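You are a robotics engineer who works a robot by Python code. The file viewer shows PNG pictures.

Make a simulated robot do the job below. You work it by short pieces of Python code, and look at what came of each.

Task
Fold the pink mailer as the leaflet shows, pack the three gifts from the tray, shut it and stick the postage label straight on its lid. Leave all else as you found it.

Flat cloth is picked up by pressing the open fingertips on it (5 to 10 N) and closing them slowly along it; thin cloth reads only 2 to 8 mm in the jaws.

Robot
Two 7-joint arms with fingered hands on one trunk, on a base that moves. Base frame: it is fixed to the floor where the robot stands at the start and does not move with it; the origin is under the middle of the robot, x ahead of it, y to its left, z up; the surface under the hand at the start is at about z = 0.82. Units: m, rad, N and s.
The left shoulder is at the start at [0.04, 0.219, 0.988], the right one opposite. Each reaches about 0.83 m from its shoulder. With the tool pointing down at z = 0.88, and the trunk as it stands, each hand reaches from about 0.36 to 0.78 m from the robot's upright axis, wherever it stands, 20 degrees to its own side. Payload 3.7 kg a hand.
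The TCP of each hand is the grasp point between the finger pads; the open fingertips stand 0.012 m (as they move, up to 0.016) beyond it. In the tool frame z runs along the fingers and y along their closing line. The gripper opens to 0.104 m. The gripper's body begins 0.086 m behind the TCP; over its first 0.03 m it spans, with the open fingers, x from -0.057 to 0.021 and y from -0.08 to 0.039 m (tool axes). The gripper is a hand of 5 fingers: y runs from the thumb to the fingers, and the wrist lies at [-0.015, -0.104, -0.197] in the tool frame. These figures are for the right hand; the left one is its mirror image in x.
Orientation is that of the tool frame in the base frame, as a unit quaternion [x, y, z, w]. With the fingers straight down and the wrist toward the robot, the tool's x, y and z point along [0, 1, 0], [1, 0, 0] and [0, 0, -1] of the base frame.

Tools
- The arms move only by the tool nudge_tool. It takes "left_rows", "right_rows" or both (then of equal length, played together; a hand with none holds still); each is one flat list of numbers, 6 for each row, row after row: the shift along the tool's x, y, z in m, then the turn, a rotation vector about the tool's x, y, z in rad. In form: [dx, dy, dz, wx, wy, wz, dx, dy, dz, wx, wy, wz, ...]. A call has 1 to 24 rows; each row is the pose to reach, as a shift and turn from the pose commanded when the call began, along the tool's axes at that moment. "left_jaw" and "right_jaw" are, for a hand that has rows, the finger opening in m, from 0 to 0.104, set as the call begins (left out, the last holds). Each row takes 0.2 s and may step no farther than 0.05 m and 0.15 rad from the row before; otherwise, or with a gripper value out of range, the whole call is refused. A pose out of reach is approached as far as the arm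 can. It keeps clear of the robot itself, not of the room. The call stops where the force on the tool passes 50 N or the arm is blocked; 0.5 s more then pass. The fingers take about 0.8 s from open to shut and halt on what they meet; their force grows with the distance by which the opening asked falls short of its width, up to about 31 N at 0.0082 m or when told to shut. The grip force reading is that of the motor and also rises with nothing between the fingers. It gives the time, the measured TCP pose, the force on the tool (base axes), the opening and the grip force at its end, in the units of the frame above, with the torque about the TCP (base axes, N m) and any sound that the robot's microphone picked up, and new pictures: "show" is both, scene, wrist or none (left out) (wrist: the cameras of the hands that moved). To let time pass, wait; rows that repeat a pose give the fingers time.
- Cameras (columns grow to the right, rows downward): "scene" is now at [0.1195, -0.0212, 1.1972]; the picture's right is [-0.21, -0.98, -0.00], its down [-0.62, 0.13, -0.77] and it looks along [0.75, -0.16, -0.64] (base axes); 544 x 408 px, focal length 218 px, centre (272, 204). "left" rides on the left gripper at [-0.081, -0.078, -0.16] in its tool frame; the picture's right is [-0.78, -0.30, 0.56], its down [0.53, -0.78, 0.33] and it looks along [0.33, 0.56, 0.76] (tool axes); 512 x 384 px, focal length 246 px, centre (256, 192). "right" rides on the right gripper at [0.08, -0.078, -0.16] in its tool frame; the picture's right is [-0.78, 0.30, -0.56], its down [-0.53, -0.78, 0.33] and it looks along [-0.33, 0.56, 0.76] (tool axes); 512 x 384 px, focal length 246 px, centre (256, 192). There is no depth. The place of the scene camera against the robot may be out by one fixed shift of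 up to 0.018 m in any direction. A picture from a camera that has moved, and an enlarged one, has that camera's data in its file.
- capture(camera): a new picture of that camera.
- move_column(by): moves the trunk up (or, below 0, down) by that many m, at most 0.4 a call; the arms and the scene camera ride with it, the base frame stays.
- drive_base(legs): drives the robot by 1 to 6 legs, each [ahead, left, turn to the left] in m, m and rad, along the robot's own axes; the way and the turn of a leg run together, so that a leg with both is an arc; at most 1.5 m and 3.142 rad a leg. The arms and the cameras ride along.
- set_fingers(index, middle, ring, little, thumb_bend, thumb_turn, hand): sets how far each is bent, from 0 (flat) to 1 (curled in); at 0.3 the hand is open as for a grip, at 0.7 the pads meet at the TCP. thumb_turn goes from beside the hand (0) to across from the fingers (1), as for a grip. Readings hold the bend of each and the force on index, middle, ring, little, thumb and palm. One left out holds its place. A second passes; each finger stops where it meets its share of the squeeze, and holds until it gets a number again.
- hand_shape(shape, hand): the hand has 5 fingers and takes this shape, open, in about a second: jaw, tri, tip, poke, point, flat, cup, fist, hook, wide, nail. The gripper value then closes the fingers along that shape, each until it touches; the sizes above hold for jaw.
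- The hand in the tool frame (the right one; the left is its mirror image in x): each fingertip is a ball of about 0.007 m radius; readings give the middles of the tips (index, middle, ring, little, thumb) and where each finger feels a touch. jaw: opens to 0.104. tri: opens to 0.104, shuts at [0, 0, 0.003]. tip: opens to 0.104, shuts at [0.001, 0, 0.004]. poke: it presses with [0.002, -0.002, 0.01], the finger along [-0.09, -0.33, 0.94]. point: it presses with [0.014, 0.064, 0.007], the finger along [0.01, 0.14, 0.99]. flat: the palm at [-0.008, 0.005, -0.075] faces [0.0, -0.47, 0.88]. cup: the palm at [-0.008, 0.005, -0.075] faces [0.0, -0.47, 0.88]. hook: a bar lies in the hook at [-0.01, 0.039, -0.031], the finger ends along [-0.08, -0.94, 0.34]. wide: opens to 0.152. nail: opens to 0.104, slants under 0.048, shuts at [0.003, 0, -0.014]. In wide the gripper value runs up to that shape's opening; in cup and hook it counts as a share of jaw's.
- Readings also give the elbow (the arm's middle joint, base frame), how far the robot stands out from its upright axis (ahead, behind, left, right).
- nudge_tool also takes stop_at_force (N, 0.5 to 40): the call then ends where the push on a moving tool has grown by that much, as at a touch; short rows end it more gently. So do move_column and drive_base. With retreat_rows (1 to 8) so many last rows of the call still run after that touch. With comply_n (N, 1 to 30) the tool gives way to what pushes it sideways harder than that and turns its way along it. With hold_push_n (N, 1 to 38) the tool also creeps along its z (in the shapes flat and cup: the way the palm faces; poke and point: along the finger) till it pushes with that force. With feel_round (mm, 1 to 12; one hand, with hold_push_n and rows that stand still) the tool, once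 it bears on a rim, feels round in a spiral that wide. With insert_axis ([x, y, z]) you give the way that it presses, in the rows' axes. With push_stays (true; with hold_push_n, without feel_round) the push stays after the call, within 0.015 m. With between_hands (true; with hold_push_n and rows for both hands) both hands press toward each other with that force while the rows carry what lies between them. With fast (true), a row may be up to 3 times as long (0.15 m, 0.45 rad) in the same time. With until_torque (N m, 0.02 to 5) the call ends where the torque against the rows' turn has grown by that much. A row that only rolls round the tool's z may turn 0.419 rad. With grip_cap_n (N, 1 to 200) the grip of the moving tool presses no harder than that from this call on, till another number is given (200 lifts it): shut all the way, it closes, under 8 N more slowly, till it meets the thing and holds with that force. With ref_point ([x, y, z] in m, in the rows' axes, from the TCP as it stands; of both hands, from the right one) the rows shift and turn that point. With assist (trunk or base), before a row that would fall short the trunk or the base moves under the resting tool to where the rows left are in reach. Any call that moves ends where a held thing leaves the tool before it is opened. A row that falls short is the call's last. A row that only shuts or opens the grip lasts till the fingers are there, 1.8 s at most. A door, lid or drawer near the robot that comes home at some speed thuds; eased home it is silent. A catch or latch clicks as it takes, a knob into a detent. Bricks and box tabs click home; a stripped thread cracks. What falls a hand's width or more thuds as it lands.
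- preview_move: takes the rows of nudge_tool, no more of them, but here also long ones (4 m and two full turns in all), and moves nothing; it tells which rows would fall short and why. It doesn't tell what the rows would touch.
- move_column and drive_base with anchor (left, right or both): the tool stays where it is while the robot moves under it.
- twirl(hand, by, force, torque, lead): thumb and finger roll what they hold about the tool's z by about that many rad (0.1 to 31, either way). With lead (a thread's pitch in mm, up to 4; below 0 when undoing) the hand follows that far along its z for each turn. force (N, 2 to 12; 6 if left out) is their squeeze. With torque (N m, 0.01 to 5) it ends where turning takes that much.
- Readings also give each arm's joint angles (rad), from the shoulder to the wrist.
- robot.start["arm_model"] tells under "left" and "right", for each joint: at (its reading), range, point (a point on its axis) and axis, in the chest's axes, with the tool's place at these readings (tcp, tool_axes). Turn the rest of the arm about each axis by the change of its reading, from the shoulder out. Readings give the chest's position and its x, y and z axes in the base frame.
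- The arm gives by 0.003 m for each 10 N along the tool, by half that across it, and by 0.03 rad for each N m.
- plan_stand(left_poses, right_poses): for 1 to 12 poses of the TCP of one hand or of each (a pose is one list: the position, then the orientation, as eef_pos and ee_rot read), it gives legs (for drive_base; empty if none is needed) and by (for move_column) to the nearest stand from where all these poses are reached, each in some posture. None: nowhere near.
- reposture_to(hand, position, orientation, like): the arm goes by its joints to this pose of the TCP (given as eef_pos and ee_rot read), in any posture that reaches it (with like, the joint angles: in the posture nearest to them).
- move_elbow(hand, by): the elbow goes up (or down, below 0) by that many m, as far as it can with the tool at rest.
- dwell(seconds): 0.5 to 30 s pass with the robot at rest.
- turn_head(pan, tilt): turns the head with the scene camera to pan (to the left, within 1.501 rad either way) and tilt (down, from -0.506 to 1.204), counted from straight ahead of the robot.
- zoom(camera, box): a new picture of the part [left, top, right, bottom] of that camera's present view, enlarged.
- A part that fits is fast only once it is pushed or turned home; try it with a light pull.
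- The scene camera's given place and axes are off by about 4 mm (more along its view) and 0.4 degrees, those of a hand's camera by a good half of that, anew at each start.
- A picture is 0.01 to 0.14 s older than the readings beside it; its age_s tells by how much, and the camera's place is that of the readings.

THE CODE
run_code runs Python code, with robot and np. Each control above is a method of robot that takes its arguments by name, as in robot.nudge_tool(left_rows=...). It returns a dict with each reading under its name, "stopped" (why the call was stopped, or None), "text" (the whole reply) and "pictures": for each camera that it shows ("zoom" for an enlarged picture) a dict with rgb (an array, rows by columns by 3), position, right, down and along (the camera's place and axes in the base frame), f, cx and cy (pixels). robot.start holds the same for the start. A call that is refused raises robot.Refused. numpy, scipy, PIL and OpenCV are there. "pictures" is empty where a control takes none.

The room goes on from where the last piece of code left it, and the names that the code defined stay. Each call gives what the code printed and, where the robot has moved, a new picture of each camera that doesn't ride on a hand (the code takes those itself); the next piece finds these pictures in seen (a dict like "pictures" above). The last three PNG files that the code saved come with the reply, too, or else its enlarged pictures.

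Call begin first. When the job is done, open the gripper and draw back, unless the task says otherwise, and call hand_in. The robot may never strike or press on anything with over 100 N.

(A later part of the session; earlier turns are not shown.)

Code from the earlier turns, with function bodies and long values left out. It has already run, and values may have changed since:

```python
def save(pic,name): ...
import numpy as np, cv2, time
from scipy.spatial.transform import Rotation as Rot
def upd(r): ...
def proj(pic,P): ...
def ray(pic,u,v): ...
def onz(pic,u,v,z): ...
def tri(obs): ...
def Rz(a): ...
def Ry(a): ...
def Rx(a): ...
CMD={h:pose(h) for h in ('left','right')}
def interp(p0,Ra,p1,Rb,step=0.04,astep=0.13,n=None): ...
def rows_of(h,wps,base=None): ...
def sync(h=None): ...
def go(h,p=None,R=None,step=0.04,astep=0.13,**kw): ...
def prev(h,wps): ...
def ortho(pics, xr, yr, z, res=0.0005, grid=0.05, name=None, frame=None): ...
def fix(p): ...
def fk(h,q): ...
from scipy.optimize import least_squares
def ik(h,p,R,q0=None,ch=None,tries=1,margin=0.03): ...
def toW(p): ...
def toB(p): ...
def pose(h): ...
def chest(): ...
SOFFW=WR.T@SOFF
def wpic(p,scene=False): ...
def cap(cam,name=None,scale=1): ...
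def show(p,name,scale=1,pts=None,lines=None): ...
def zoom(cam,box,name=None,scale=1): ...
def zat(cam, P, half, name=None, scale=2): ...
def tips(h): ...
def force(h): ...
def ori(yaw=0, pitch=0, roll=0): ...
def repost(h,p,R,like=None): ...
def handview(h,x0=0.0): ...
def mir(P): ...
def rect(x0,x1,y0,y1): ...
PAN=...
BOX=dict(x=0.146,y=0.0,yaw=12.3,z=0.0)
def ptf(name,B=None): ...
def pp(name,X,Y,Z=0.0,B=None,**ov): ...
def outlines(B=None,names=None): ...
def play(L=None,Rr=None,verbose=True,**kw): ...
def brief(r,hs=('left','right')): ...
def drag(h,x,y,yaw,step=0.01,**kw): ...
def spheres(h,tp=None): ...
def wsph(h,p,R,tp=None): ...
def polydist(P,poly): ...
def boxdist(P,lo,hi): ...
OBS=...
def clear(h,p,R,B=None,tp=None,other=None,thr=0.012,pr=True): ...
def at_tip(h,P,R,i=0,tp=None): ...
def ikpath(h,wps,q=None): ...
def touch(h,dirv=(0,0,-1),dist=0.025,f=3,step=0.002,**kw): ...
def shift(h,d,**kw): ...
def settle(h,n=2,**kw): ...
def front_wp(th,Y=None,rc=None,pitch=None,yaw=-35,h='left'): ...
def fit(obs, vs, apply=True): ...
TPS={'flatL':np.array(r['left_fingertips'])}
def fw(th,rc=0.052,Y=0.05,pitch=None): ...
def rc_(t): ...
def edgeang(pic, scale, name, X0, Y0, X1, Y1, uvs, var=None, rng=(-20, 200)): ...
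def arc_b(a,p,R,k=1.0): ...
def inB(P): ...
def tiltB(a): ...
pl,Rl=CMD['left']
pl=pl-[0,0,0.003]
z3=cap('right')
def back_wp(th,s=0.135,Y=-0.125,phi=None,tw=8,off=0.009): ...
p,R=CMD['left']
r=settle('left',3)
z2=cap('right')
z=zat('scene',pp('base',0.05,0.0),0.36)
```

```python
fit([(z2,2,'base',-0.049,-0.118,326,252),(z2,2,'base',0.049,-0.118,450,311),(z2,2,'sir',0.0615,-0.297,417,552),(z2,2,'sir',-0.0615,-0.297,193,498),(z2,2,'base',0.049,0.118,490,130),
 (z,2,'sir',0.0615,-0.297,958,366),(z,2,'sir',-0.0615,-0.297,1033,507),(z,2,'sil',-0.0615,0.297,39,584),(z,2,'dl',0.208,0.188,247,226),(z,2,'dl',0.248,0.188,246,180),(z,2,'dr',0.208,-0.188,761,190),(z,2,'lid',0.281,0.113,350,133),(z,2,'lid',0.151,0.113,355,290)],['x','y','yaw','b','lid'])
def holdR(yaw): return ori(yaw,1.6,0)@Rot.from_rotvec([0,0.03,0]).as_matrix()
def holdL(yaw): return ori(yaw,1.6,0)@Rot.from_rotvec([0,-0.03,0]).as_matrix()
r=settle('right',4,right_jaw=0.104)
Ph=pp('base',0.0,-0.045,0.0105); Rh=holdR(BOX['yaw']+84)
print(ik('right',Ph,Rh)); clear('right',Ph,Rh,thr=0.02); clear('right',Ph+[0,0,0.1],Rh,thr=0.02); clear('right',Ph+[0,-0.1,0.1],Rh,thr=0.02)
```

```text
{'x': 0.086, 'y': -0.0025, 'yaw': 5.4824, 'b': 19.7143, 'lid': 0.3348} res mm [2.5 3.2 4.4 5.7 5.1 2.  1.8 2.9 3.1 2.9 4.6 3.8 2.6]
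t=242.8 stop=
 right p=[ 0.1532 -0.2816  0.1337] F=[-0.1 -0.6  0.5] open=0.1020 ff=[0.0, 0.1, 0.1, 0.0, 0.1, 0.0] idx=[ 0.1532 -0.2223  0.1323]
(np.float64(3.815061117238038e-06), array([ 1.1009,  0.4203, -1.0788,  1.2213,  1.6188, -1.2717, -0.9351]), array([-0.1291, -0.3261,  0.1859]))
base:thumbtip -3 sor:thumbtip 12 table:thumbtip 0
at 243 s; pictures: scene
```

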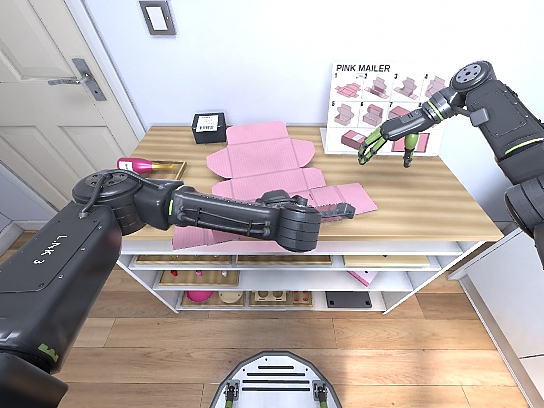

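```python
p,R=CMD['left']
r=go('left',p+[0.003,-0.005,0.0],Rz(-9)@R,step=0.005,astep=0.03); r=settle('left',10)
r=shift('left',[0,0,-0.002]); r=settle('left',5)
z2=cap('right'); z=zat('scene',pp('base',0.05,0.0),0.36)
show(z,'a.png',2,lines=outlines()); show(z2,'b.png',2,lines=outlines())
```

```text
t=244.9 stop=
 left p=[ 0.0176 -0.0021  0.0577] F=[ 0.9 -0.  -0.7] open=0.0000 ff=[13.5, 4.6, 0.1, 0.1, 17.9, 0.1] idx=[ 0.0236 -0.0106  0.054 ]
t=247.2 stop=
 left p=[ 0.0175 -0.0022  0.0578] F=[-0.5 -1.1 -0.5] open=0.0000 ff=[12.9, 5.3, 0.0, 0.0, 18.3, 0.1] idx=[ 0.0217 -0.0115  0.0539]
t=247.9 stop=
 left p=[ 0.0166 -0.0035  0.0559] F=[ 0.3 -0.   0. ] open=0.0000 ff=[12.7, 5.3, 0.0, 0.0, 18.0, 0.0] idx=[ 0.0219 -0.0126  0.0524]
t=248.9 stop=
 left p=[ 0.0168 -0.0032  0.0558] F=[-0.4 -0.3 -0.1] open=0.0000 ff=[12.6, 5.3, 0.0, 0.0, 18.1, 0.1] idx=[ 0.0221 -0.0123  0.0523]
at 249 s; pictures: scene, a.png, b.png
```

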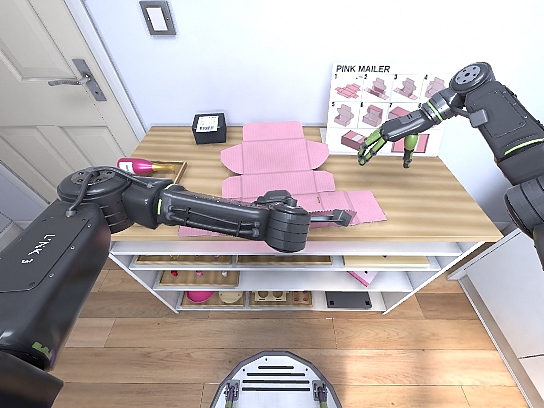

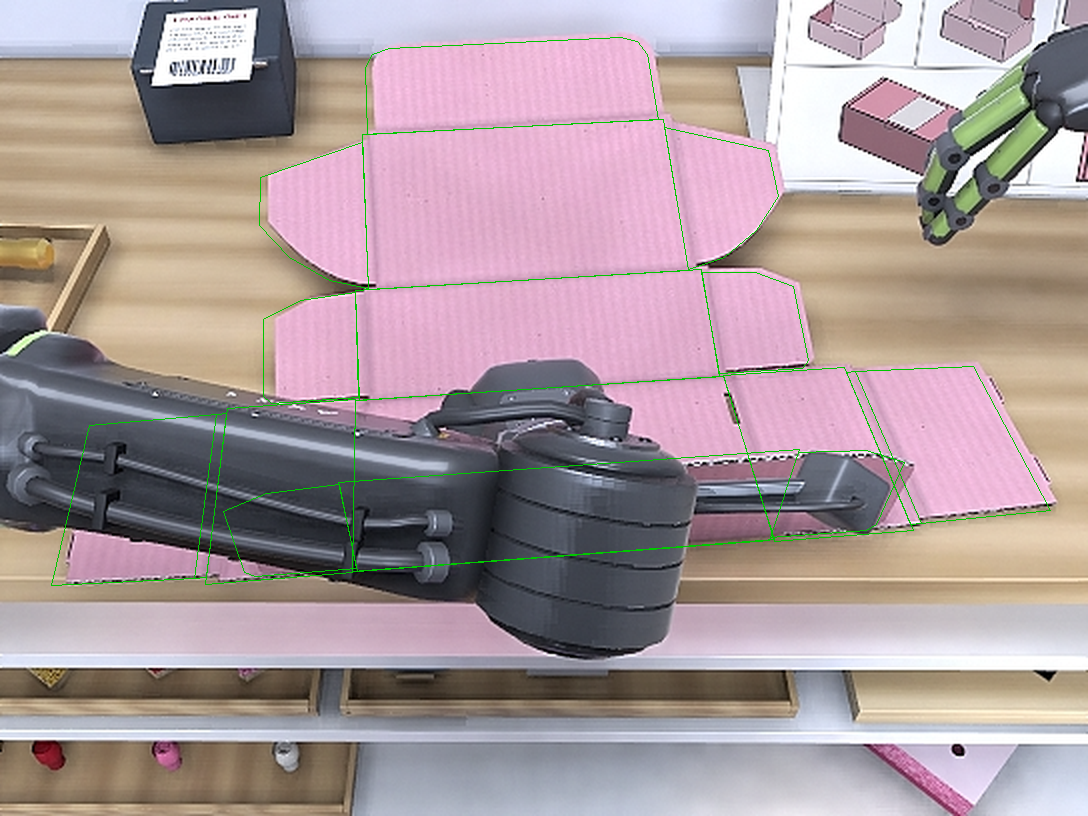

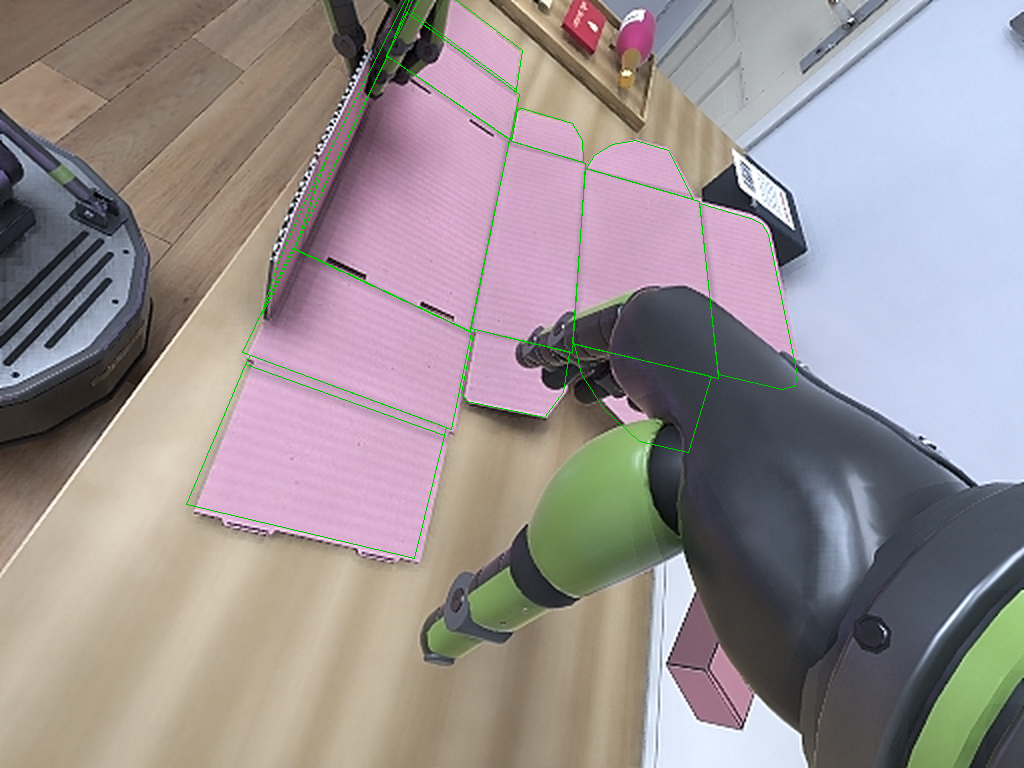

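```python
BOX.update(x=0.088,y=-0.0065,yaw=5.4)
Ph=pp('base',0.0,-0.04,0.0105); Rh=holdR(BOX['yaw']+84)
for d in ([0,0,0],[0,0,0.1],[0,-0.1,0.1]): clear('right',Ph+d,Rh,thr=0.02)
r=go('right',Ph+[0.02,-0.06,0.10],Rh)
r=go('right',Ph+[0,0,0.02],Rh)
r=touch('right',f=3,dist=0.03)
r=shift('right',[0,0,-0.003]); 
r=settle('left',5,left_jaw=0.035)
r=shift('left',[0,0,0.06],step=0.02)
r=shift('left',[0.0,0.2,0.06])
r=shift('right',[0,0,-0.009],step=0.003); r=settle('right',2)
z2=cap('right'); z=zat('scene',pp('base',0.05,0.0),0.36)
show(z,'a.png',2,lines=outlines()); show(z2,'b.png',2,lines=outlines())
```

```text
base:thumbtip -3 sor:thumbtip 16 table:thumbtip 0
other:indextip/middle1 36

t=250.9 stop=
 right p=[ 0.1147 -0.104   0.1113] F=[0.  0.9 0.4] open=0.1020 ff=[0.0, 0.0, 0.1, 0.1, 0.1, 0.0] idx=[ 0.1095 -0.0449  0.1095]
t=252.1 stop=
 right p=[ 0.0932 -0.0444  0.0328] F=[-0.1  1.1 -0.5] open=0.1020 ff=[0.0, 0.0, 0.1, 0.1, 0.0, 0.1] idx=[0.0879 0.0146 0.0309]
 ! right err 0.0127 0.006
t=254.9 stop=stopped in row 11 (right hand): the force on the tool changed by as mu
 right p=[ 0.0912 -0.0436  0.0144] F=[-0.3 -1.1  0.8] open=0.0995 ff=[0.0, 0.8, 0.1, 0.0, 0.4, 0.1] idx=[0.0859 0.0154 0.0126]
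t=255.6 stop=
 right p=[ 0.091  -0.0462  0.0134] F=[-0.4 -2.   4.9] open=0.0977 ff=[0.1, 3.4, 0.0, 0.2, 1.2, 0.0] idx=[0.0858 0.0128 0.0119]
t=257.8 stop=
 left p=[ 0.0158 -0.0006  0.055 ] F=[-0.   0.6  0.1] open=0.0358 ff=[0.0, 0.0, 0.0, 0.1, 0.1, 0.0] idx=[ 0.0416 -0.0063  0.0555]
t=258.9 stop=
 left p=[ 0.0172 -0.0021  0.1174] F=[0.8 0.1 0.2] open=0.0358 ff=[0.0, 0.0, 0.0, 0.0, 0.0, 0.0] idx=[ 0.0429 -0.0078  0.1179]
t=261.3 stop=
 left p=[0.0161 0.2008 0.1725] F=[-0.7  0.1 -0.6] open=0.0358 ff=[0.0, 0.0, 0.1, 0.0, 0.0, 0.1] idx=[0.0418 0.1951 0.1731]
t=262.2 stop=
 right p=[ 0.0908 -0.0432  0.0138] F=[-1.2 -1.9 17.8] open=0.0939 ff=[0.0, 9.1, 0.0, 0.0, 8.4, 0.0] idx=[0.0859 0.0158 0.0125]
t=262.9 stop=
 right p=[ 0.0922 -0.044   0.0133] F=[-2.4 -2.7 17.1] open=0.0936 ff=[0.0, 8.7, 0.1, 0.0, 8.6, 0.1] idx=[0.0872 0.0151 0.012 ]
at 263 s; pictures: scene, a.png, b.png
```

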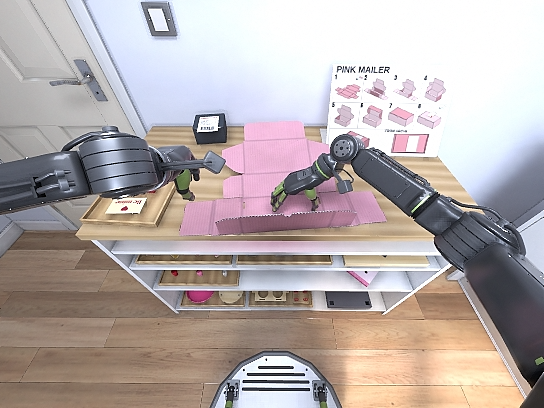

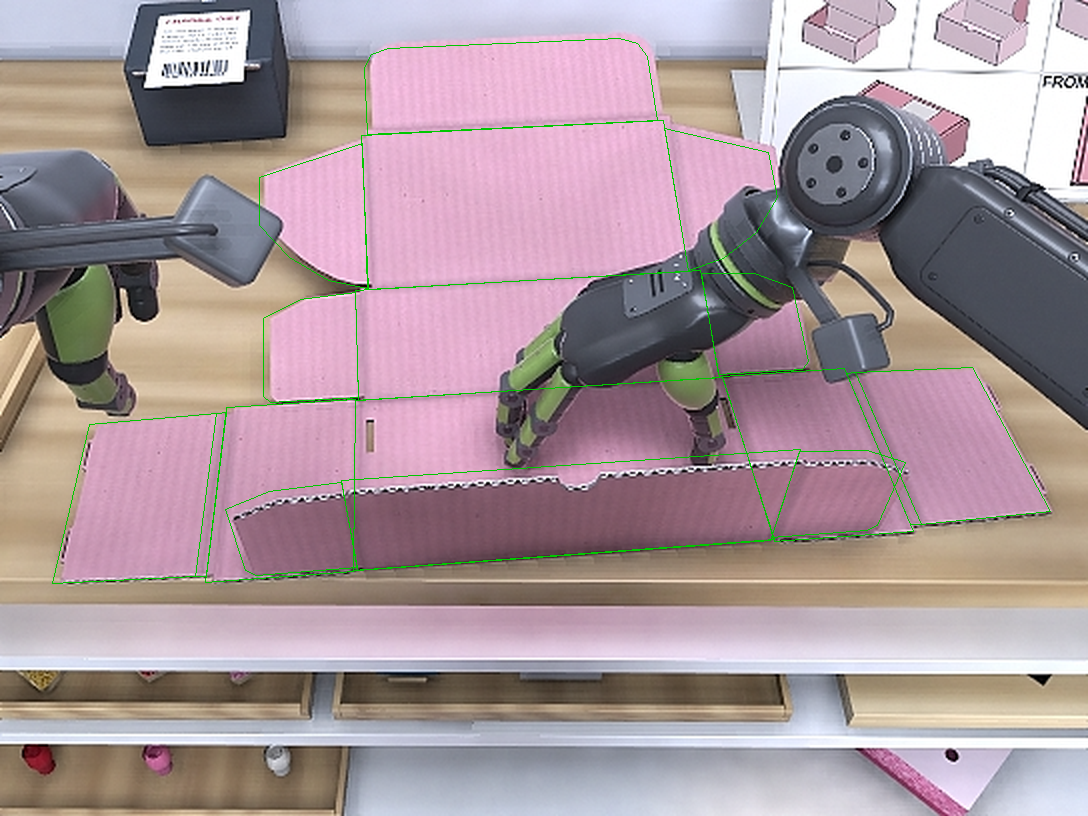

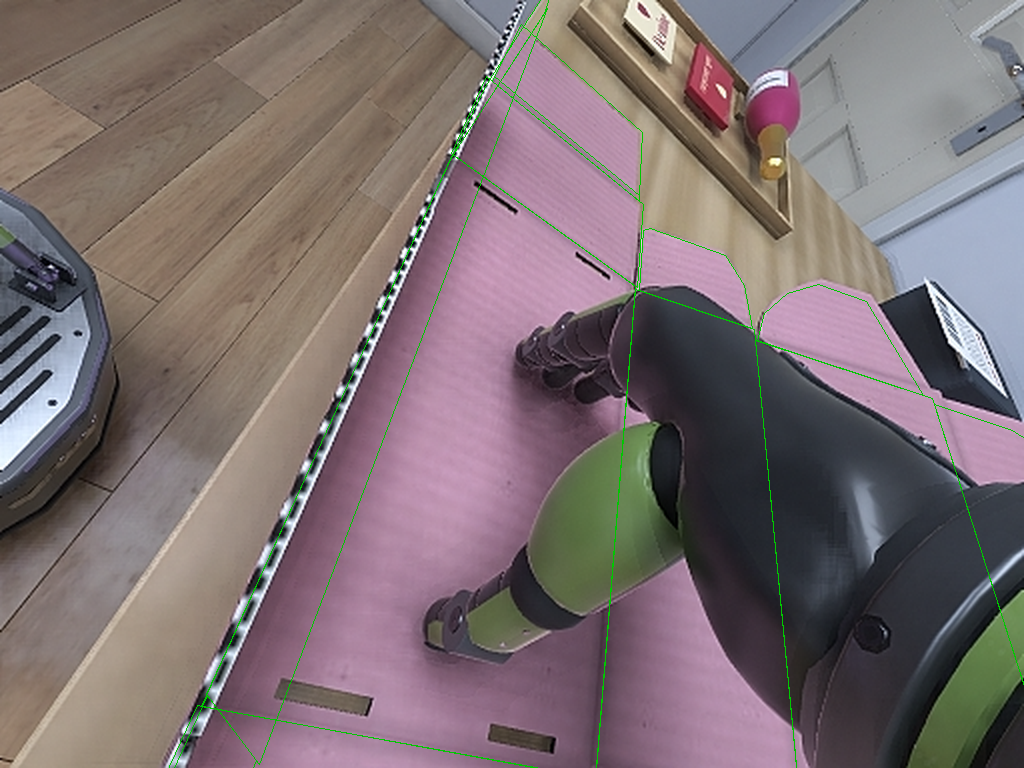

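```python
BOX.update(f=84,b=20,lid=0,y=-0.008)
r=upd(robot.hand_shape(shape='jaw',hand='left')); r=settle('left',5,left_jaw=0.04); TPS['j40L']=np.array(r['left_fingertips']); print(TPS['j40L'])
def back_wp(th,s=None,Y=0.125,phi=None,tw=0,off=0.009):
    s=np.interp(th,[20,60],[0.16,0.135]) if s is None else s
    phi=np.interp(th,[20,90,126],[28,85,108]) if phi is None else phi
    f=np.radians(phi); y=np.array([np.sin(f),0,-np.cos(f)]); zz=np.array([0,-1.,0]); R=np.stack([np.cross(y,zz),y,zz],1)
    R=Rz(BOX['yaw'])@R@Rot.from_rotvec([np.radians(tw),0,0]).as_matrix()
    return at_tip('left',pp('b',0.0675+s,Y,-off,b=th),R,1,TPS['j40L'])
c,C=chest()
for dx in (0,0.06):
  q=None
  for th in (20,40,60,80,100,115,126):
    w=back_wp(th); e,q,el=ik('left',*w,q0=q,ch=(c+[dx,0,0],C)); print(th,w[0],'%.3f'%e,q.round(2),el.round(2),end=' '); clear('left',*w,B=dict(BOX,b=th,lid=0),thr=0.015)
for th in (85,90,95,100): clear('right',*pose('right'),B=dict(BOX,b=th))
```

```text
t=269.1 stop=
 left p=[0.0164 0.1991 0.1722] F=[-0.7  0.2 -0.7] open=0.0409 ff=[0.1, 0.0, 0.0, 0.0, 0.0, 0.0] idx=[0.044  0.1968 0.1738]
[[-0.0058  0.0268  0.0041]
 [ 0.0112  0.0264  0.0039]
 [ 0.0273  0.028  -0.0004]
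 [ 0.0436  0.0303 -0.0124]
 [ 0.0002 -0.0277  0.0031]]
20 [0.2933 0.1409 0.0763] 0.033 [ 1.3   0.17 -0.95  0.06  2.04 -1.17  0.95] [-0.11  0.3   0.22] lid:indextip 7 dl:indextip 1 table:ring1 14
40 [0.2509 0.1369 0.1161] 0.022 [ 1.31  0.2  -0.88  0.06  2.1  -1.18  0.65] [-0.1   0.28  0.25] lid:indextip 8 dl:indextip 2
60 [0.2006 0.1321 0.1366] 0.064 [ 1.27  0.22 -0.75  0.06  2.18 -1.28  0.27] [-0.1   0.28  0.24] lid:middletip 8 dl:middletip 3
80 [0.1522 0.1275 0.1498] 0.095 [ 1.19  0.23 -0.6   0.06  2.29 -1.39 -0.12] [-0.11  0.29  0.22] lid:middletip 8 dl:middletip 3
100 [0.102  0.1228 0.1466] 0.118 [ 1.09  0.22 -0.46  0.06  2.38 -1.53 -0.49] [-0.12  0.29  0.19] lid:middletip 8 dl:littletip 2
115 [0.0665 0.1194 0.1336] 0.127 [ 0.99  0.19 -0.38  0.06  2.44 -1.64 -0.74] [-0.13  0.28  0.16] lid:middletip 8 dl:littletip -1
126 [0.0429 0.1172 0.1185] 0.127 [ 0.92  0.18 -0.32  0.06  2.48 -1.72 -0.91] [-0.14  0.28  0.14] lid:middletip 8 dl:littletip -3
20 [0.2933 0.1409 0.0763] 0.000 [ 1.13  0.46 -1.04  0.69  2.05 -1.04  1.22] [-0.08  0.35  0.2 ] lid:indextip 7 dl:indextip 1 table:ring1 14
40 [0.2509 0.1369 0.1161] 0.000 [ 1.    0.71 -1.01  1.23  1.98 -0.73  1.25] [-0.13  0.42  0.19] lid:indextip 8 dl:indextip 2
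60 [0.2006 0.1321 0.1366] 0.000 [ 0.84  0.86 -0.95  1.57  1.92 -0.47  1.14] [-0.18  0.46  0.18] lid:middletip 8 dl:middletip 3
80 [0.1522 0.1275 0.1498] 0.000 [ 0.61  0.93 -0.8   1.78  1.94 -0.28  0.85] [-0.22  0.47  0.16] lid:middletip 8 dl:middletip 3
100 [0.102  0.1228 0.1466] 0.000 [ 0.25  0.83 -0.47  1.92  2.04 -0.28  0.39] [-0.27  0.45  0.11] lid:middletip 8 dl:littletip 2
115 [0.0665 0.1194 0.1336] 0.000 [ 0.02  0.66 -0.25  1.96  2.09 -0.41  0.04] [-0.32  0.42  0.06] lid:middletip 8 dl:littletip -1
126 [0.0429 0.1172 0.1185] 0.000 [-0.09  0.52 -0.13  1.95  2.14 -0.55 -0.21] [-0.35  0.38  0.04] lid:middletip 8 dl:littletip -3
base:thumbtip -2 b:littletip 10 table:thumbtip 2
base:thumbtip -2 b:little1 7 lid:palm 7 dr:wrist 2 table:thumbtip 2
base:thumbtip -2 b:little1 1 lid:wrist -5 tuck:wrist -2 dr:wrist -15 table:thumbtip 2
base:thumbtip -2 b:little1 -6 lid:wrist -17 tuck:wrist -13 dr:wrist -30 table:thumbtip 2
at 269 s; pictures: scene
```

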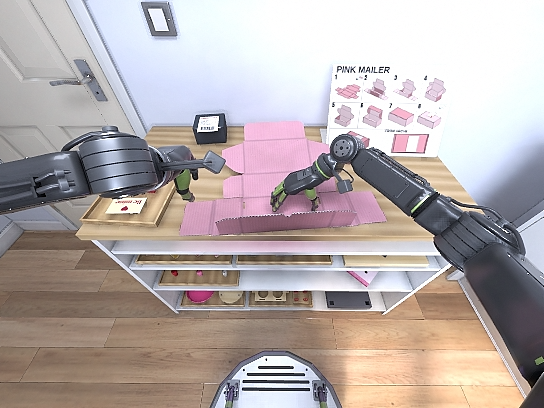

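```python
r=upd(robot.drive_base(legs=[[0.07,0,0]],anchor='right')); brief(r); sync('left'); print(chest()[0])
def path(h,targets,step=0.04,astep=0.13,start=None):
    p,R=start or CMD[h]; out=[]
    for p1,R1 in targets:
        out+=interp(p,R,np.array(p1,float),R1,step,astep); p,R=np.array(p1,float),R1
    return out
def run(h,w,**kw): return play(w if h=='left' else None,w if h=='right' else None,**kw)
def check(h,w,thr=0.008,B=None,tp=None):
    for i,(p,R) in enumerate(w):
        s=clear(h,p,R,B=B,tp=tp,thr=thr,pr=False)
        if s: print(i,p,s)
    r=robot.preview_move(**{h+'_rows':rows_of(h,w[:24])}); print(r['text'].split('\n')[0][:400])
w0=back_wp(20,off=0.014); Yb=Rz(BOX['yaw'])[:,1]
pre=(w0[0]+Yb*0.085,w0[1])
W=path('left',[(pre[0]+[-0.03,0,0.10],pre[1]),pre]); check('left',W+[w0])
```

```text
t=273.3 stop=
 left p=[0.0869 0.1999 0.1743] F=[ 0.8 -0.1 -0.8] open=0.0409 ff=[0.0, 0.0, 0.0, 0.0, 0.1, 0.1] idx=[0.1145 0.1976 0.1759]
 right p=[ 0.0925 -0.0429  0.0132] F=[-3.3  0.3 17.6] open=0.0956 ff=[0.1, 7.9, 0.0, 0.1, 9.6, 0.0] idx=[0.0873 0.0161 0.0118]
[-0.3699  0.0054  0.3165]
17 [0.287  0.2257 0.0716] bottle:flange 4
18 [0.295  0.141  0.0716] dl:indextip 6
every row is in reach
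at 274 s; pictures: scene
```

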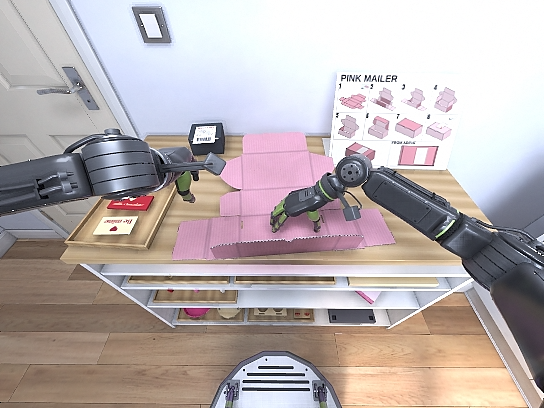

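```python
OBS['bottle']=([0.23,0.47,0],[0.32,0.6,0.075]); OBS['neck']=([0.255,0.38,0],[0.295,0.47,0.058])
r=run('left',W)
z2=cap('left'); z=zat('scene',pp('base',0.1,0.1,0.05),0.33)
show(z,'a.png',2,lines=outlines(),pts=tips('left')); show(z2,'b.png',2,lines=outlines(),pts=tips('left'))
```

```text
t=280.4 stop=
 left p=[0.2867 0.2292 0.07  ] F=[ 0.6 -0.2 -0.1] open=0.0409 ff=[0.1, 0.2, 0.1, 0.0, 0.0, 0.0] idx=[0.3047 0.2269 0.049 ]
at 281 s; pictures: scene, a.png, b.png
```

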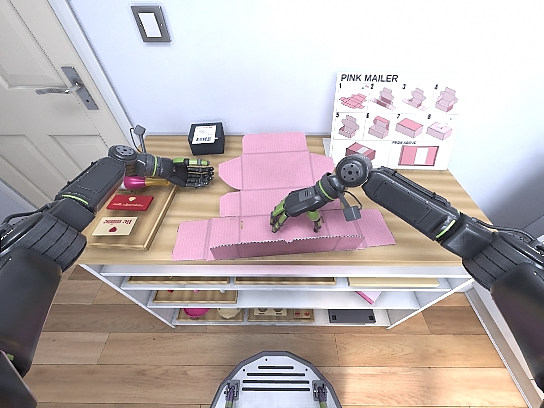

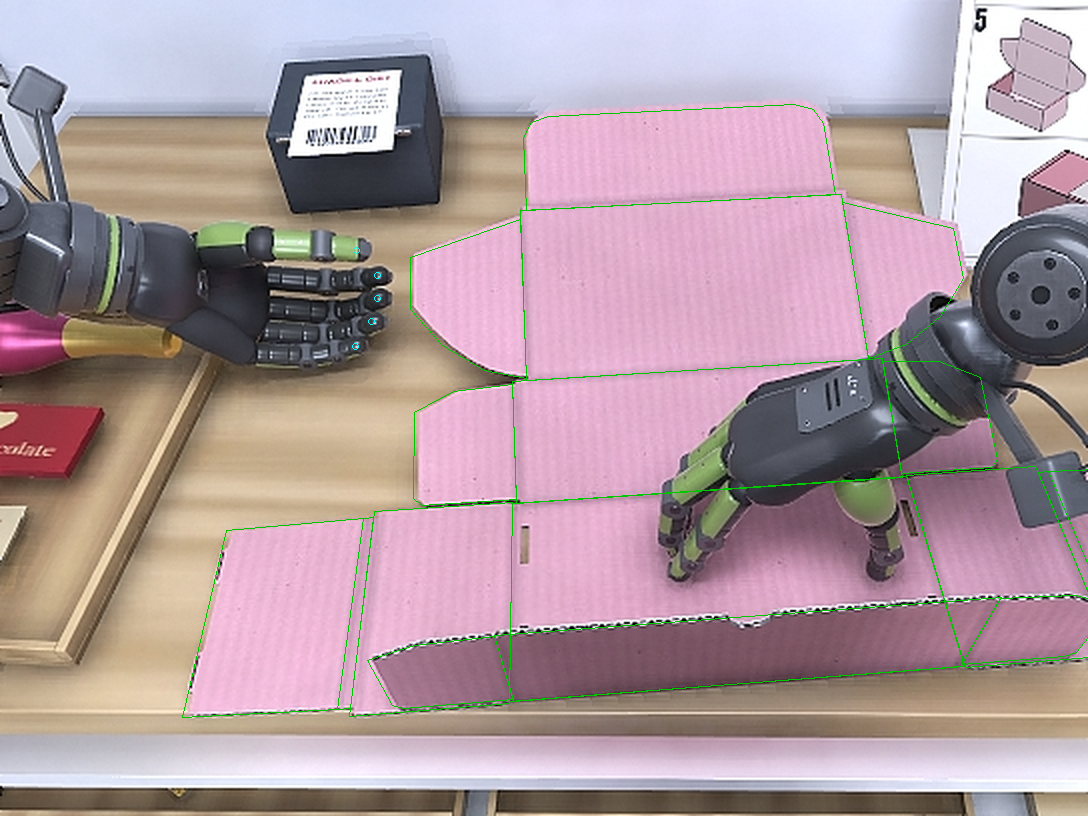

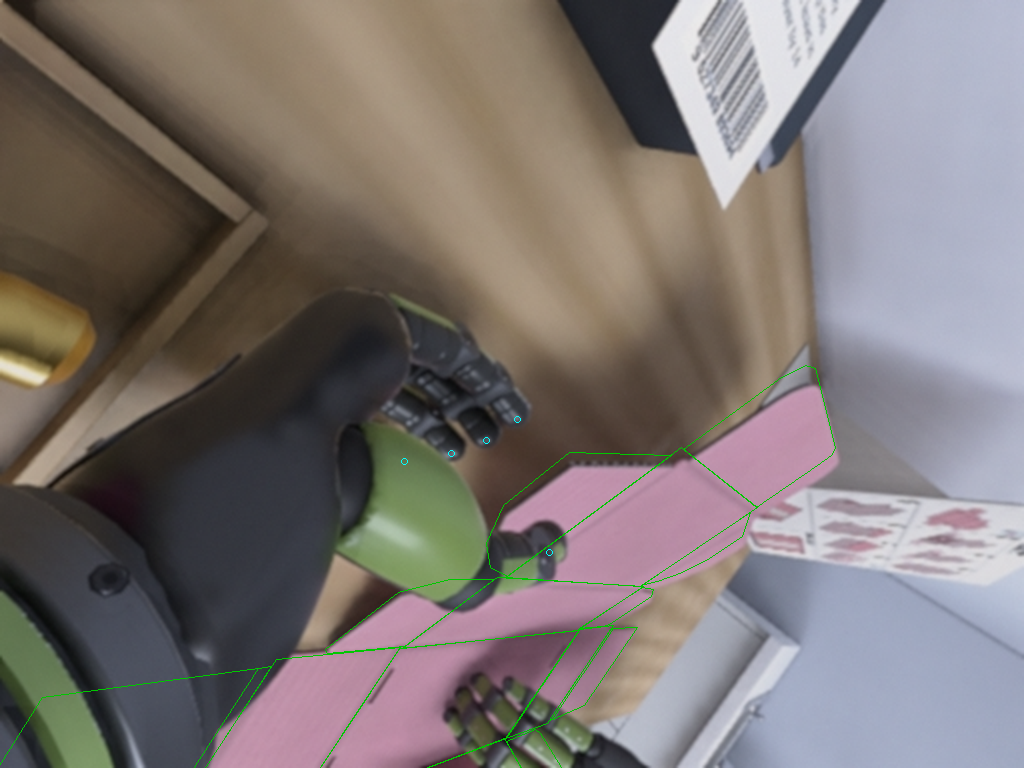

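```python
r=go('left',*back_wp(21,off=0.012),step=0.015)
for a,b in ((22,42),(42,62)):
    r=play([back_wp(t) for t in np.linspace(a,b,8)[1:]]+[back_wp(b)]*2); print(r['right_finger forces'])
BOX['b']=58
z2=cap('left'); z=zat('scene',pp('base',0.1,0.0,0.08),0.36)
show(z,'a.png',2,lines=outlines(),pts=tips('left')); show(z2,'b.png',2,lines=outlines(),pts=tips('left'))
```

```text
t=284.5 stop=
 left p=[0.2935 0.1413 0.0751] F=[ 0.5 -0.1  0.6] open=0.0409 ff=[0.0, 0.1, 0.0, 0.0, 0.0, 0.0] idx=[0.3118 0.1389 0.0544]
t=286.8 stop=
 left p=[0.2453 0.1378 0.1185] F=[ 0.8  1.1 -0.5] open=0.0403 ff=[0.9, 0.0, 0.1, 0.1, 0.0, 0.0] idx=[0.2695 0.1363 0.1043]
[0.1, 0.5, 0.0, 0.0, 2.4, 0.0]
t=288.9 stop=
 left p=[0.1962 0.1321 0.1369] F=[ 0.1  0.8 -0.9] open=0.0410 ff=[1.3, 0.0, 0.0, 0.0, 0.0, 0.0] idx=[0.2233 0.1309 0.1303]
[0.1, 0.9, 0.0, 0.1, 2.7, 0.2]
at 289 s; pictures: scene, a.png, b.png
```

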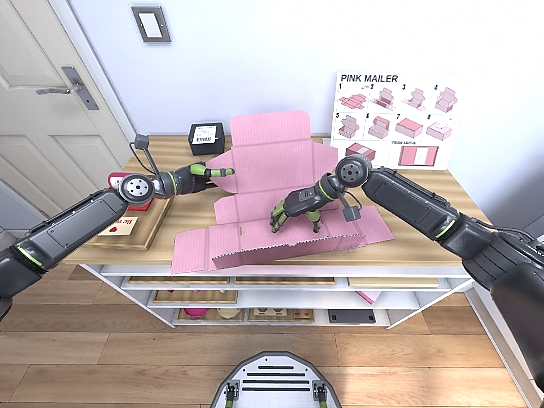

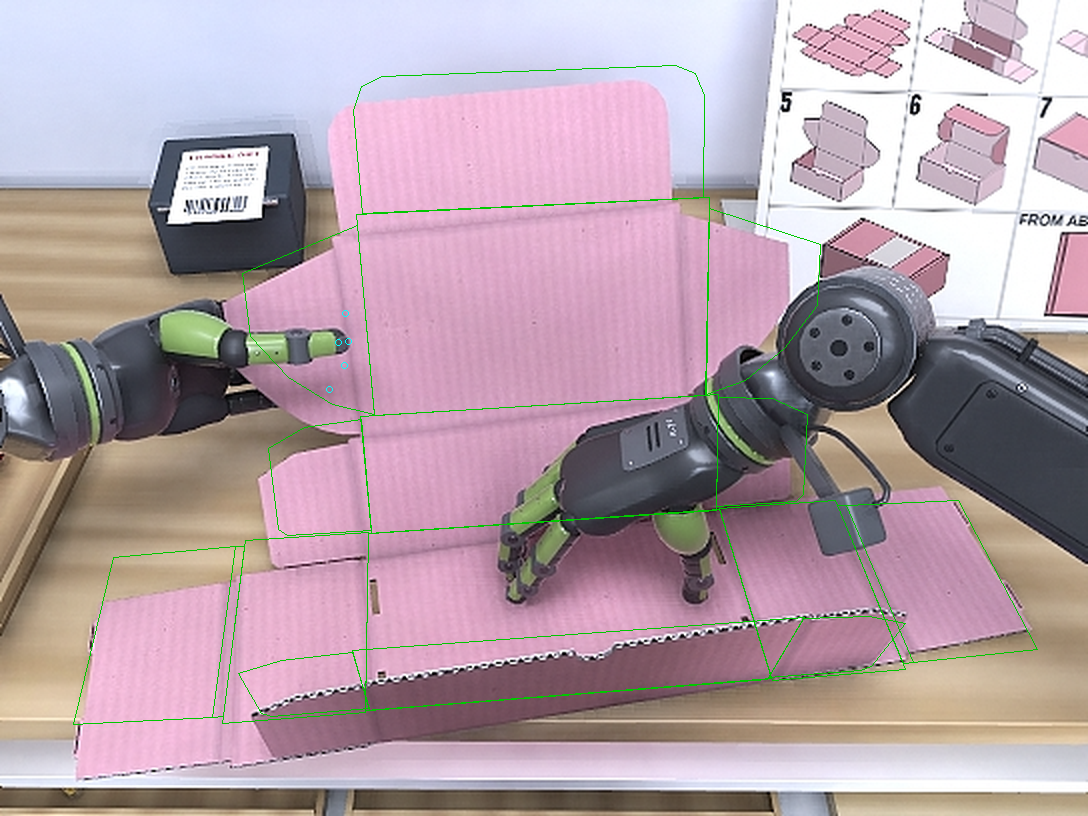

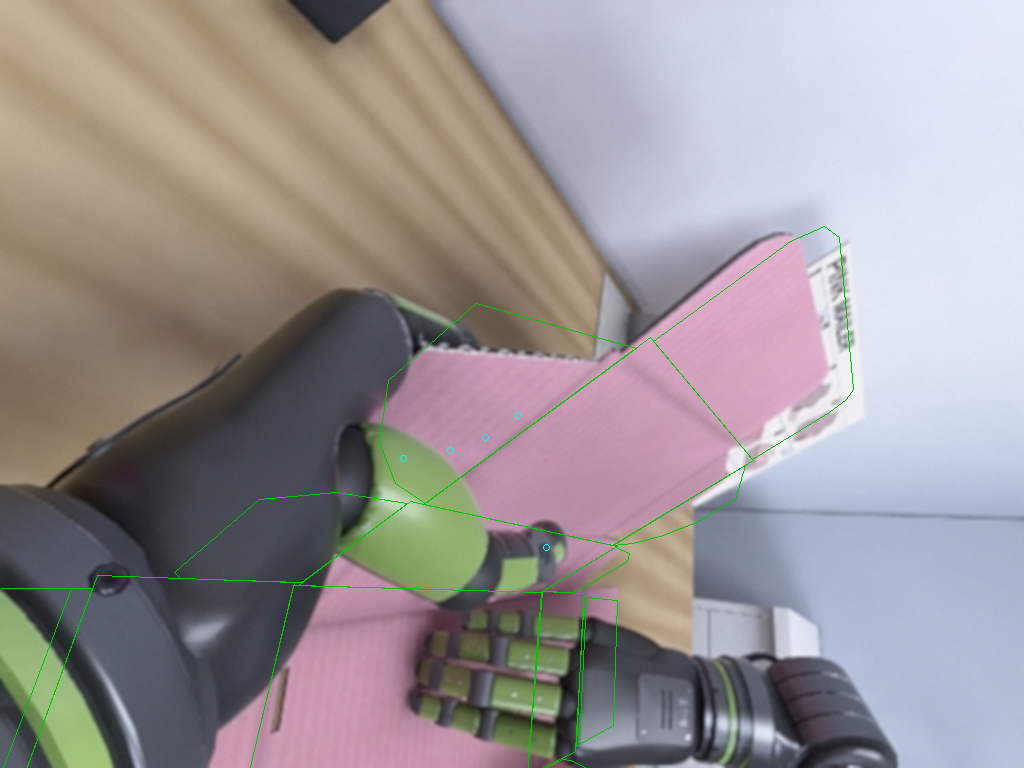

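```python
r=play([back_wp(t) for t in np.linspace(62,52,4)[1:]])
r=shift('left',Yb*0.015)
sync('right'); print(force('right'))
r=shift('right',[0,0,-0.012],step=0.003); r=settle('right',2)
z2=cap('right'); z=zat('scene',pp('base',0.1,0.0,0.08),0.36)
show(z,'a.png',2,pts=tips('left')); show(z2,'b.png',2,pts=tips('left'))
```

```text
t=292.2 stop=
 left p=[0.2209 0.1362 0.1294] F=[ 0.5  0.1 -0.4] open=0.0405 ff=[0.7, 0.0, 0.0, 0.0, 0.0, 0.0] idx=[0.2468 0.1347 0.119 ]
t=292.9 stop=
 left p=[0.2202 0.1505 0.1305] F=[ 0.7 -1.  -0.7] open=0.0405 ff=[0.6, 0.0, 0.0, 0.0, 0.0, 0.0] idx=[0.2461 0.149  0.1201]
[-0.5464  0.3892  2.8   ]
t=294.2 stop=
 right p=[ 0.0932 -0.0409  0.0124] F=[-2.6 -0.4 24.4] open=0.0934 ff=[0.0, 9.5, 0.1, 0.0, 15.0, 0.0] idx=[0.088  0.0182 0.0108]
t=295.1 stop=
 right p=[ 0.0927 -0.0409  0.0127] F=[-4.  -1.4 23.5] open=0.0942 ff=[0.1, 9.9, 0.0, 0.1, 14.7, 0.0] idx=[0.0876 0.0181 0.0113]
at 295 s; pictures: scene, a.png, b.png
```

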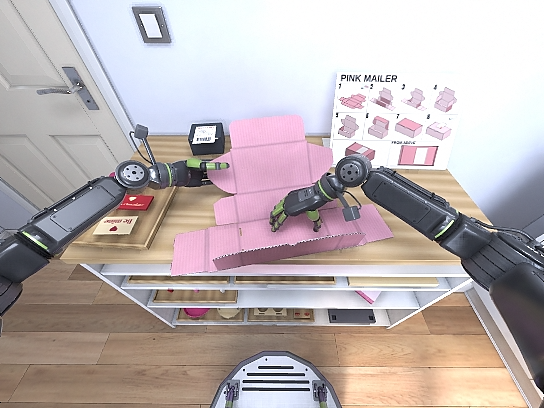

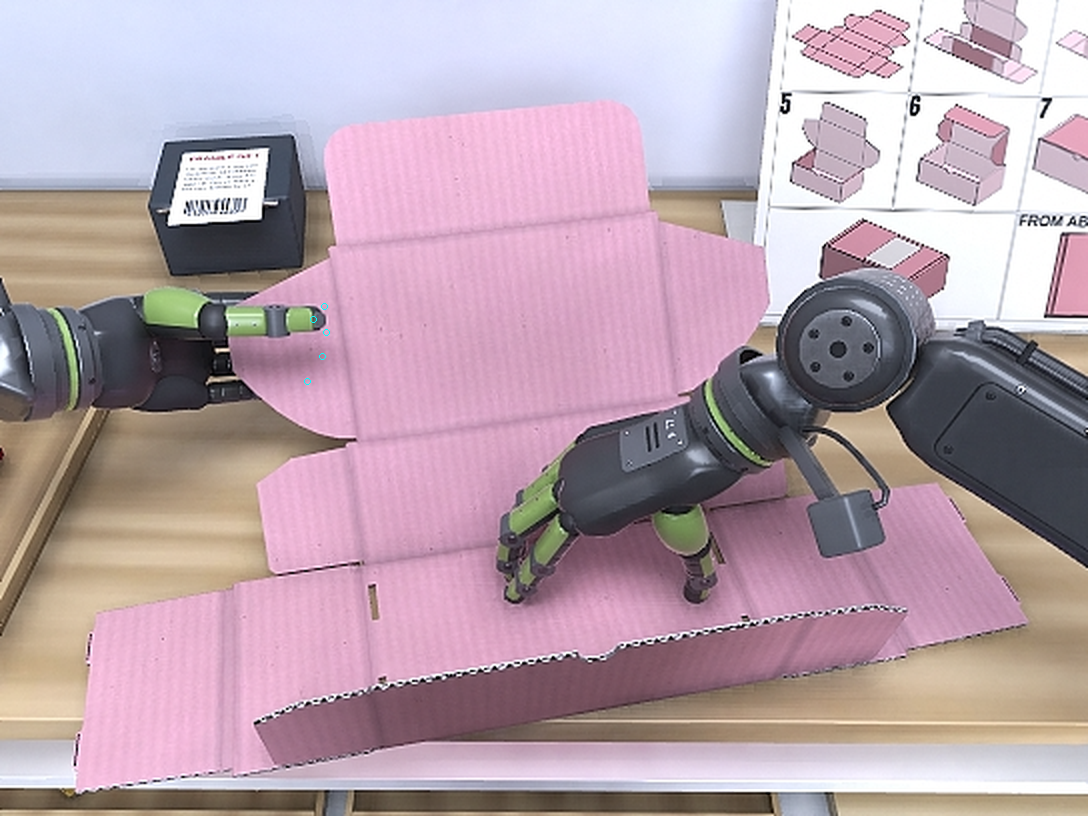

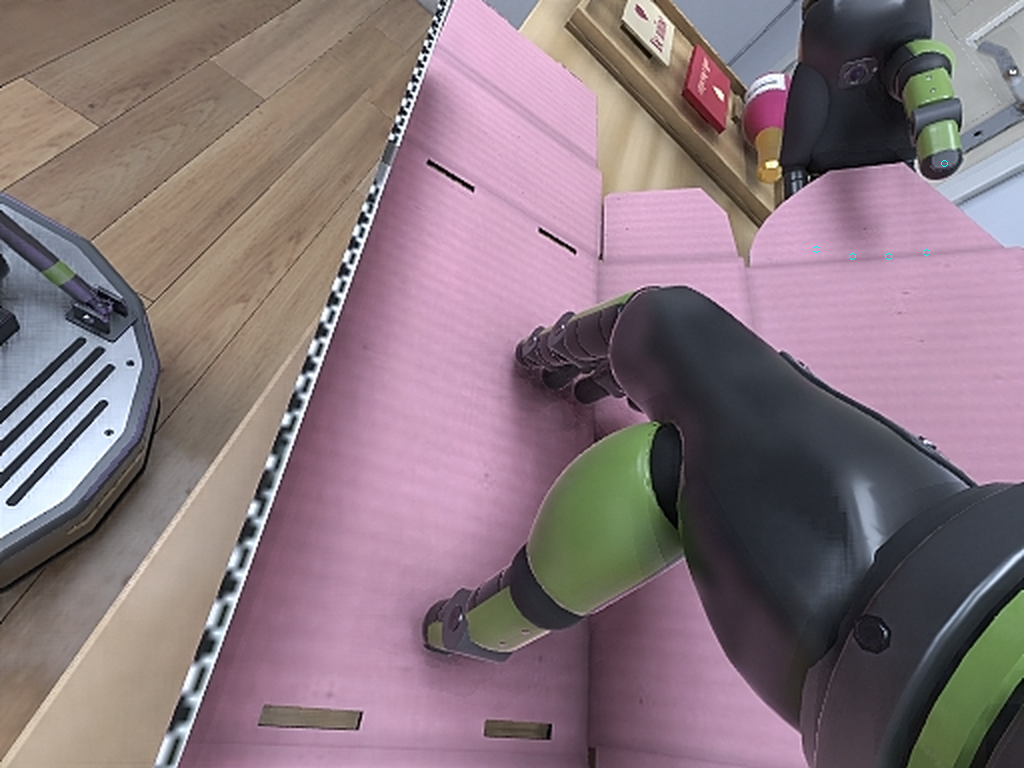

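```python
obs=[(z2,2,'base',-0.049,-0.118,262,715),(z2,2,'base',-0.022,-0.118,361,720),(z2,2,'base',0.022,-0.118,485,729),(z2,2,'base',0.049,-0.118,551,731),(z2,2,'base',-0.049,0.118,428,161),(z2,2,'base',0.049,0.118,576,252),(z2,2,'sil',0.0615,0.297,596,96),(z2,2,'sol',0.0685,0.209,601,169),(z2,2,'ebl',0.133,0.185,699,188),(z2,2,'dl',0.208,0.188,832,171),(z2,2,'dl',0.248,0.188,906,164),
 (z,2,'sir',0.0615,-0.297,938,483),(z,2,'sir',-0.0615,-0.297,1027,622),(z,2,'sil',-0.0615,0.297,76,792),(z,2,'sil',0.0615,0.297,96,613),(z,2,'dr',0.248,-0.188,765,248),(z,2,'dr',0.208,-0.188,769,303),(z,2,'lid',0.281,0.113,330,247),(z,2,'lid',0.281,-0.113,657,211),(z,2,'ebl',0.133,0.185,257,483),(z,2,'base',0.049,0.118,372,584),(z,2,'base',0.022,0.118,376,620),(z,2,'efl',-0.133,0.185,255,722),(z,2,'efr',-0.133,-0.185,907,609)]
BOX.update(yaw=12,b=45,x=0.08)
fit(obs,['x','y','yaw','b','lid','f'])
vs=['x','y','yaw','b','lid','f']
def res(x):
    B=dict(BOX,**dict(zip(vs,x[:6]))); c=np.array([B['x'],B['y'],B['z']]); out=[]
    for o in obs:
        P=c+(pp(o[2],o[3],o[4],0.0015,B=B)-c)*x[6]
        if o[0] is z: P=P-x[7:10]
        out.append((proj(o[0],P)[0]-np.array(o[5:7])/2)/o[0]['f']*np.linalg.norm(P-o[0]['position']))
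    return np.concatenate(out)
s=least_squares(res,[BOX[v] for v in vs]+[1,0,0,0],x_scale=[.001,.001,1,1,1,1,.01,.001,.001,.001]); print(s.x,(np.linalg.norm(s.fun.reshape(-1,2),axis=1)*1000).round(1))
```

```text
{'x': 0.0751, 'y': -0.0093, 'yaw': 11.5025, 'b': 41.3964, 'lid': 6.2121, 'f': 86.3107} res mm [2.4 2.8 1.7 2.5 0.6 0.7 3.3 2.6 3.7 1.4 0.8 0.8 3.1 3.9 3.  1.7 0.2 1.7
 0.9 3.  2.  1.3 3.  2.4]
[ 0.0744 -0.01   11.4747 43.0581  3.8439 84.2072  0.9834  0.0017 -0.0005
 -0.0042] [0.3 1.1 0.1 1.  0.5 0.4 2.3 2.7 2.  2.4 2.2 2.  1.3 0.2 0.4 0.4 1.5 0.8
 0.7 1.2 0.5 1.1 0.7 1.1]
at 295 s; pictures: none, as the robot has not moved
```

```python
K=0.987
SOFFW=SOFFW+np.array([0.0013,-0.0005,-0.0035])
def ptf(name,B=None):
    B=B or BOX
    if name=='base': return Rz(B['yaw'])@Ry(B.get('pitch',0))@Rx(B.get('roll',0)),np.array([B['x'],B['y'],B['z']])
    par,p,a,_=PAN[name]; R,t=ptf(par,B)
    Ri=Rot.from_rotvec(np.array([a[0],a[1],0.])*np.radians(B.get(name,0))).as_matrix(); p=np.array([p[0],p[1],0.])*K
    return R@Ri,R@(p-Ri@p)+t
def pp(name,X,Y,Z=0.0,B=None,**ov):
    B=dict(B or BOX,**ov); R,t=ptf(name,B); return R@np.array([X*K,Y*K,Z])+t
def outlines(B=None,names=None,Z=0.001):
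    return [[pp(n,x,y,Z,B=B) for x,y in PAN[n][3]+PAN[n][3][:1]] for n in (names or PAN)]
def clear(h,p,R,B=None,tp=None,other=None,thr=0.012,pr=True):
    P,rad,nm=wsph(h,np.array(p),R,tp); res={}
    for n in PAN:
        Rp,t=ptf(n,B); d=polydist((P-t)@Rp,np.array(PAN[n][3])*K)-rad-0.0015; i=d.argmin(); res[n]=(d[i],nm[i])
    for n,(lo,hi) in OBS.items():
        d=boxdist(P,lo,hi)-rad; i=d.argmin(); res[n]=(d[i],nm[i])
    o='left' if h=='right' else 'right'
    P2,r2,n2=wsph(o,*(other if other is not None else CMD[o]))
    D=np.linalg.norm(P[:,None]-P2[None],axis=-1)-rad[:,None]-r2[None]; i,j=np.unravel_index(D.argmin(),D.shape); res['other']=(D[i,j],nm[i]+'/'+n2[j])
    s=' '.join('%s:%s %.0f'%(k,v[1],v[0]*1000) for k,v in res.items() if v[0]<(thr if k!='other' else thr+0.02))
    if pr: print(s)
    return s
def fit(obs,vs,apply=True,Z=0.001):
    def res(x):
        B=dict(BOX,**dict(zip(vs,x))); out=[]
        for o in obs:
            P=pp(o[2],o[3],o[4],Z,B=B); out.append((proj(o[0],P)[0]-np.array(o[5:7])/o[1])/o[0]['f']*np.linalg.norm(P-o[0]['position']))
        return np.concatenate(out)
    s=least_squares(res,[BOX.get(v,0) for v in vs],x_scale=[0.001 if v in ('x','y','z') else 1 for v in vs])
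    print({v:round(float(x),4) for v,x in zip(vs,s.x)},'res mm',(np.linalg.norm(s.fun.reshape(-1,2),axis=1)*1000).round(1))
    if apply: BOX.update({v:float(x) for v,x in zip(vs,s.x)})
BOX.update(x=0.0744,y=-0.010,yaw=11.5,b=43,lid=4,f=84)
def look(half=0.36,c=None,cams=('right',),lines=True,pts=None,B=None):
    global z,zr,zl
    L=outlines(B) if lines else None
    z=zat('scene',pp('base',0.03,0,0.05) if c is None else c,half); show(z,'a.png',2,lines=L,pts=pts)
    if 'right' in cams: zr=cap('right'); show(zr,'b.png',2,lines=L,pts=pts)
    if 'left' in cams: zl=cap('left'); show(zl,'c.png',2,lines=L,pts=pts)
for th in (85,90,95): clear('right',*pose('right'),B=dict(BOX,b=th,lid=0))
r=go('left',*back_wp(47,s=0.14,Y=0.128),step=0.01)
for a,b in ((47,68),(68,90)):
    r=play([back_wp(t,Y=0.128) for t in np.linspace(a,b,8)[1:]]+[back_wp(b,Y=0.128)]*2); print(r['right_finger forces'])
BOX.update(b=84,lid=8)
look(pts=tips('left'),cams=('left','right'))
```

```text
base:thumbtip -1 b:littletip -5 lid:little1 3 table:thumbtip 1
base:thumbtip -1 b:littletip -8 lid:little1 -4 dr:wrist 5 table:thumbtip 1
base:thumbtip -1 b:little1 -10 lid:palm -12 tuck:wrist 0 dr:wrist -11 table:thumbtip 1
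t=299.2 stop=
 left p=[0.2008 0.1484 0.1206] F=[1.7 1.2 0.1] open=0.0408 ff=[0.9, 0.1, 0.0, 0.0, 0.0, 0.1] idx=[0.2256 0.1495 0.1078]
t=301.3 stop=
 left p=[0.1513 0.1396 0.14  ] F=[ 1.9  0.7 -0.8] open=0.0403 ff=[0.9, 0.8, 0.4, 0.0, 0.1, 0.0] idx=[0.1788 0.1412 0.1351]
[0.0, 9.2, 0.0, 0.1, 13.9, 0.0]
t=303.6 stop=
 left p=[0.0972 0.129  0.1475] F=[ 4.   1.1 -1.5] open=0.0399 ff=[0.1, 1.6, 2.1, 0.1, 0.0, 0.0] idx=[0.1249 0.1307 0.1512]
[0.1, 9.0, 0.0, 7.7, 14.9, 0.1]
at 305 s; pictures: scene, a.png, b.png, c.png
```

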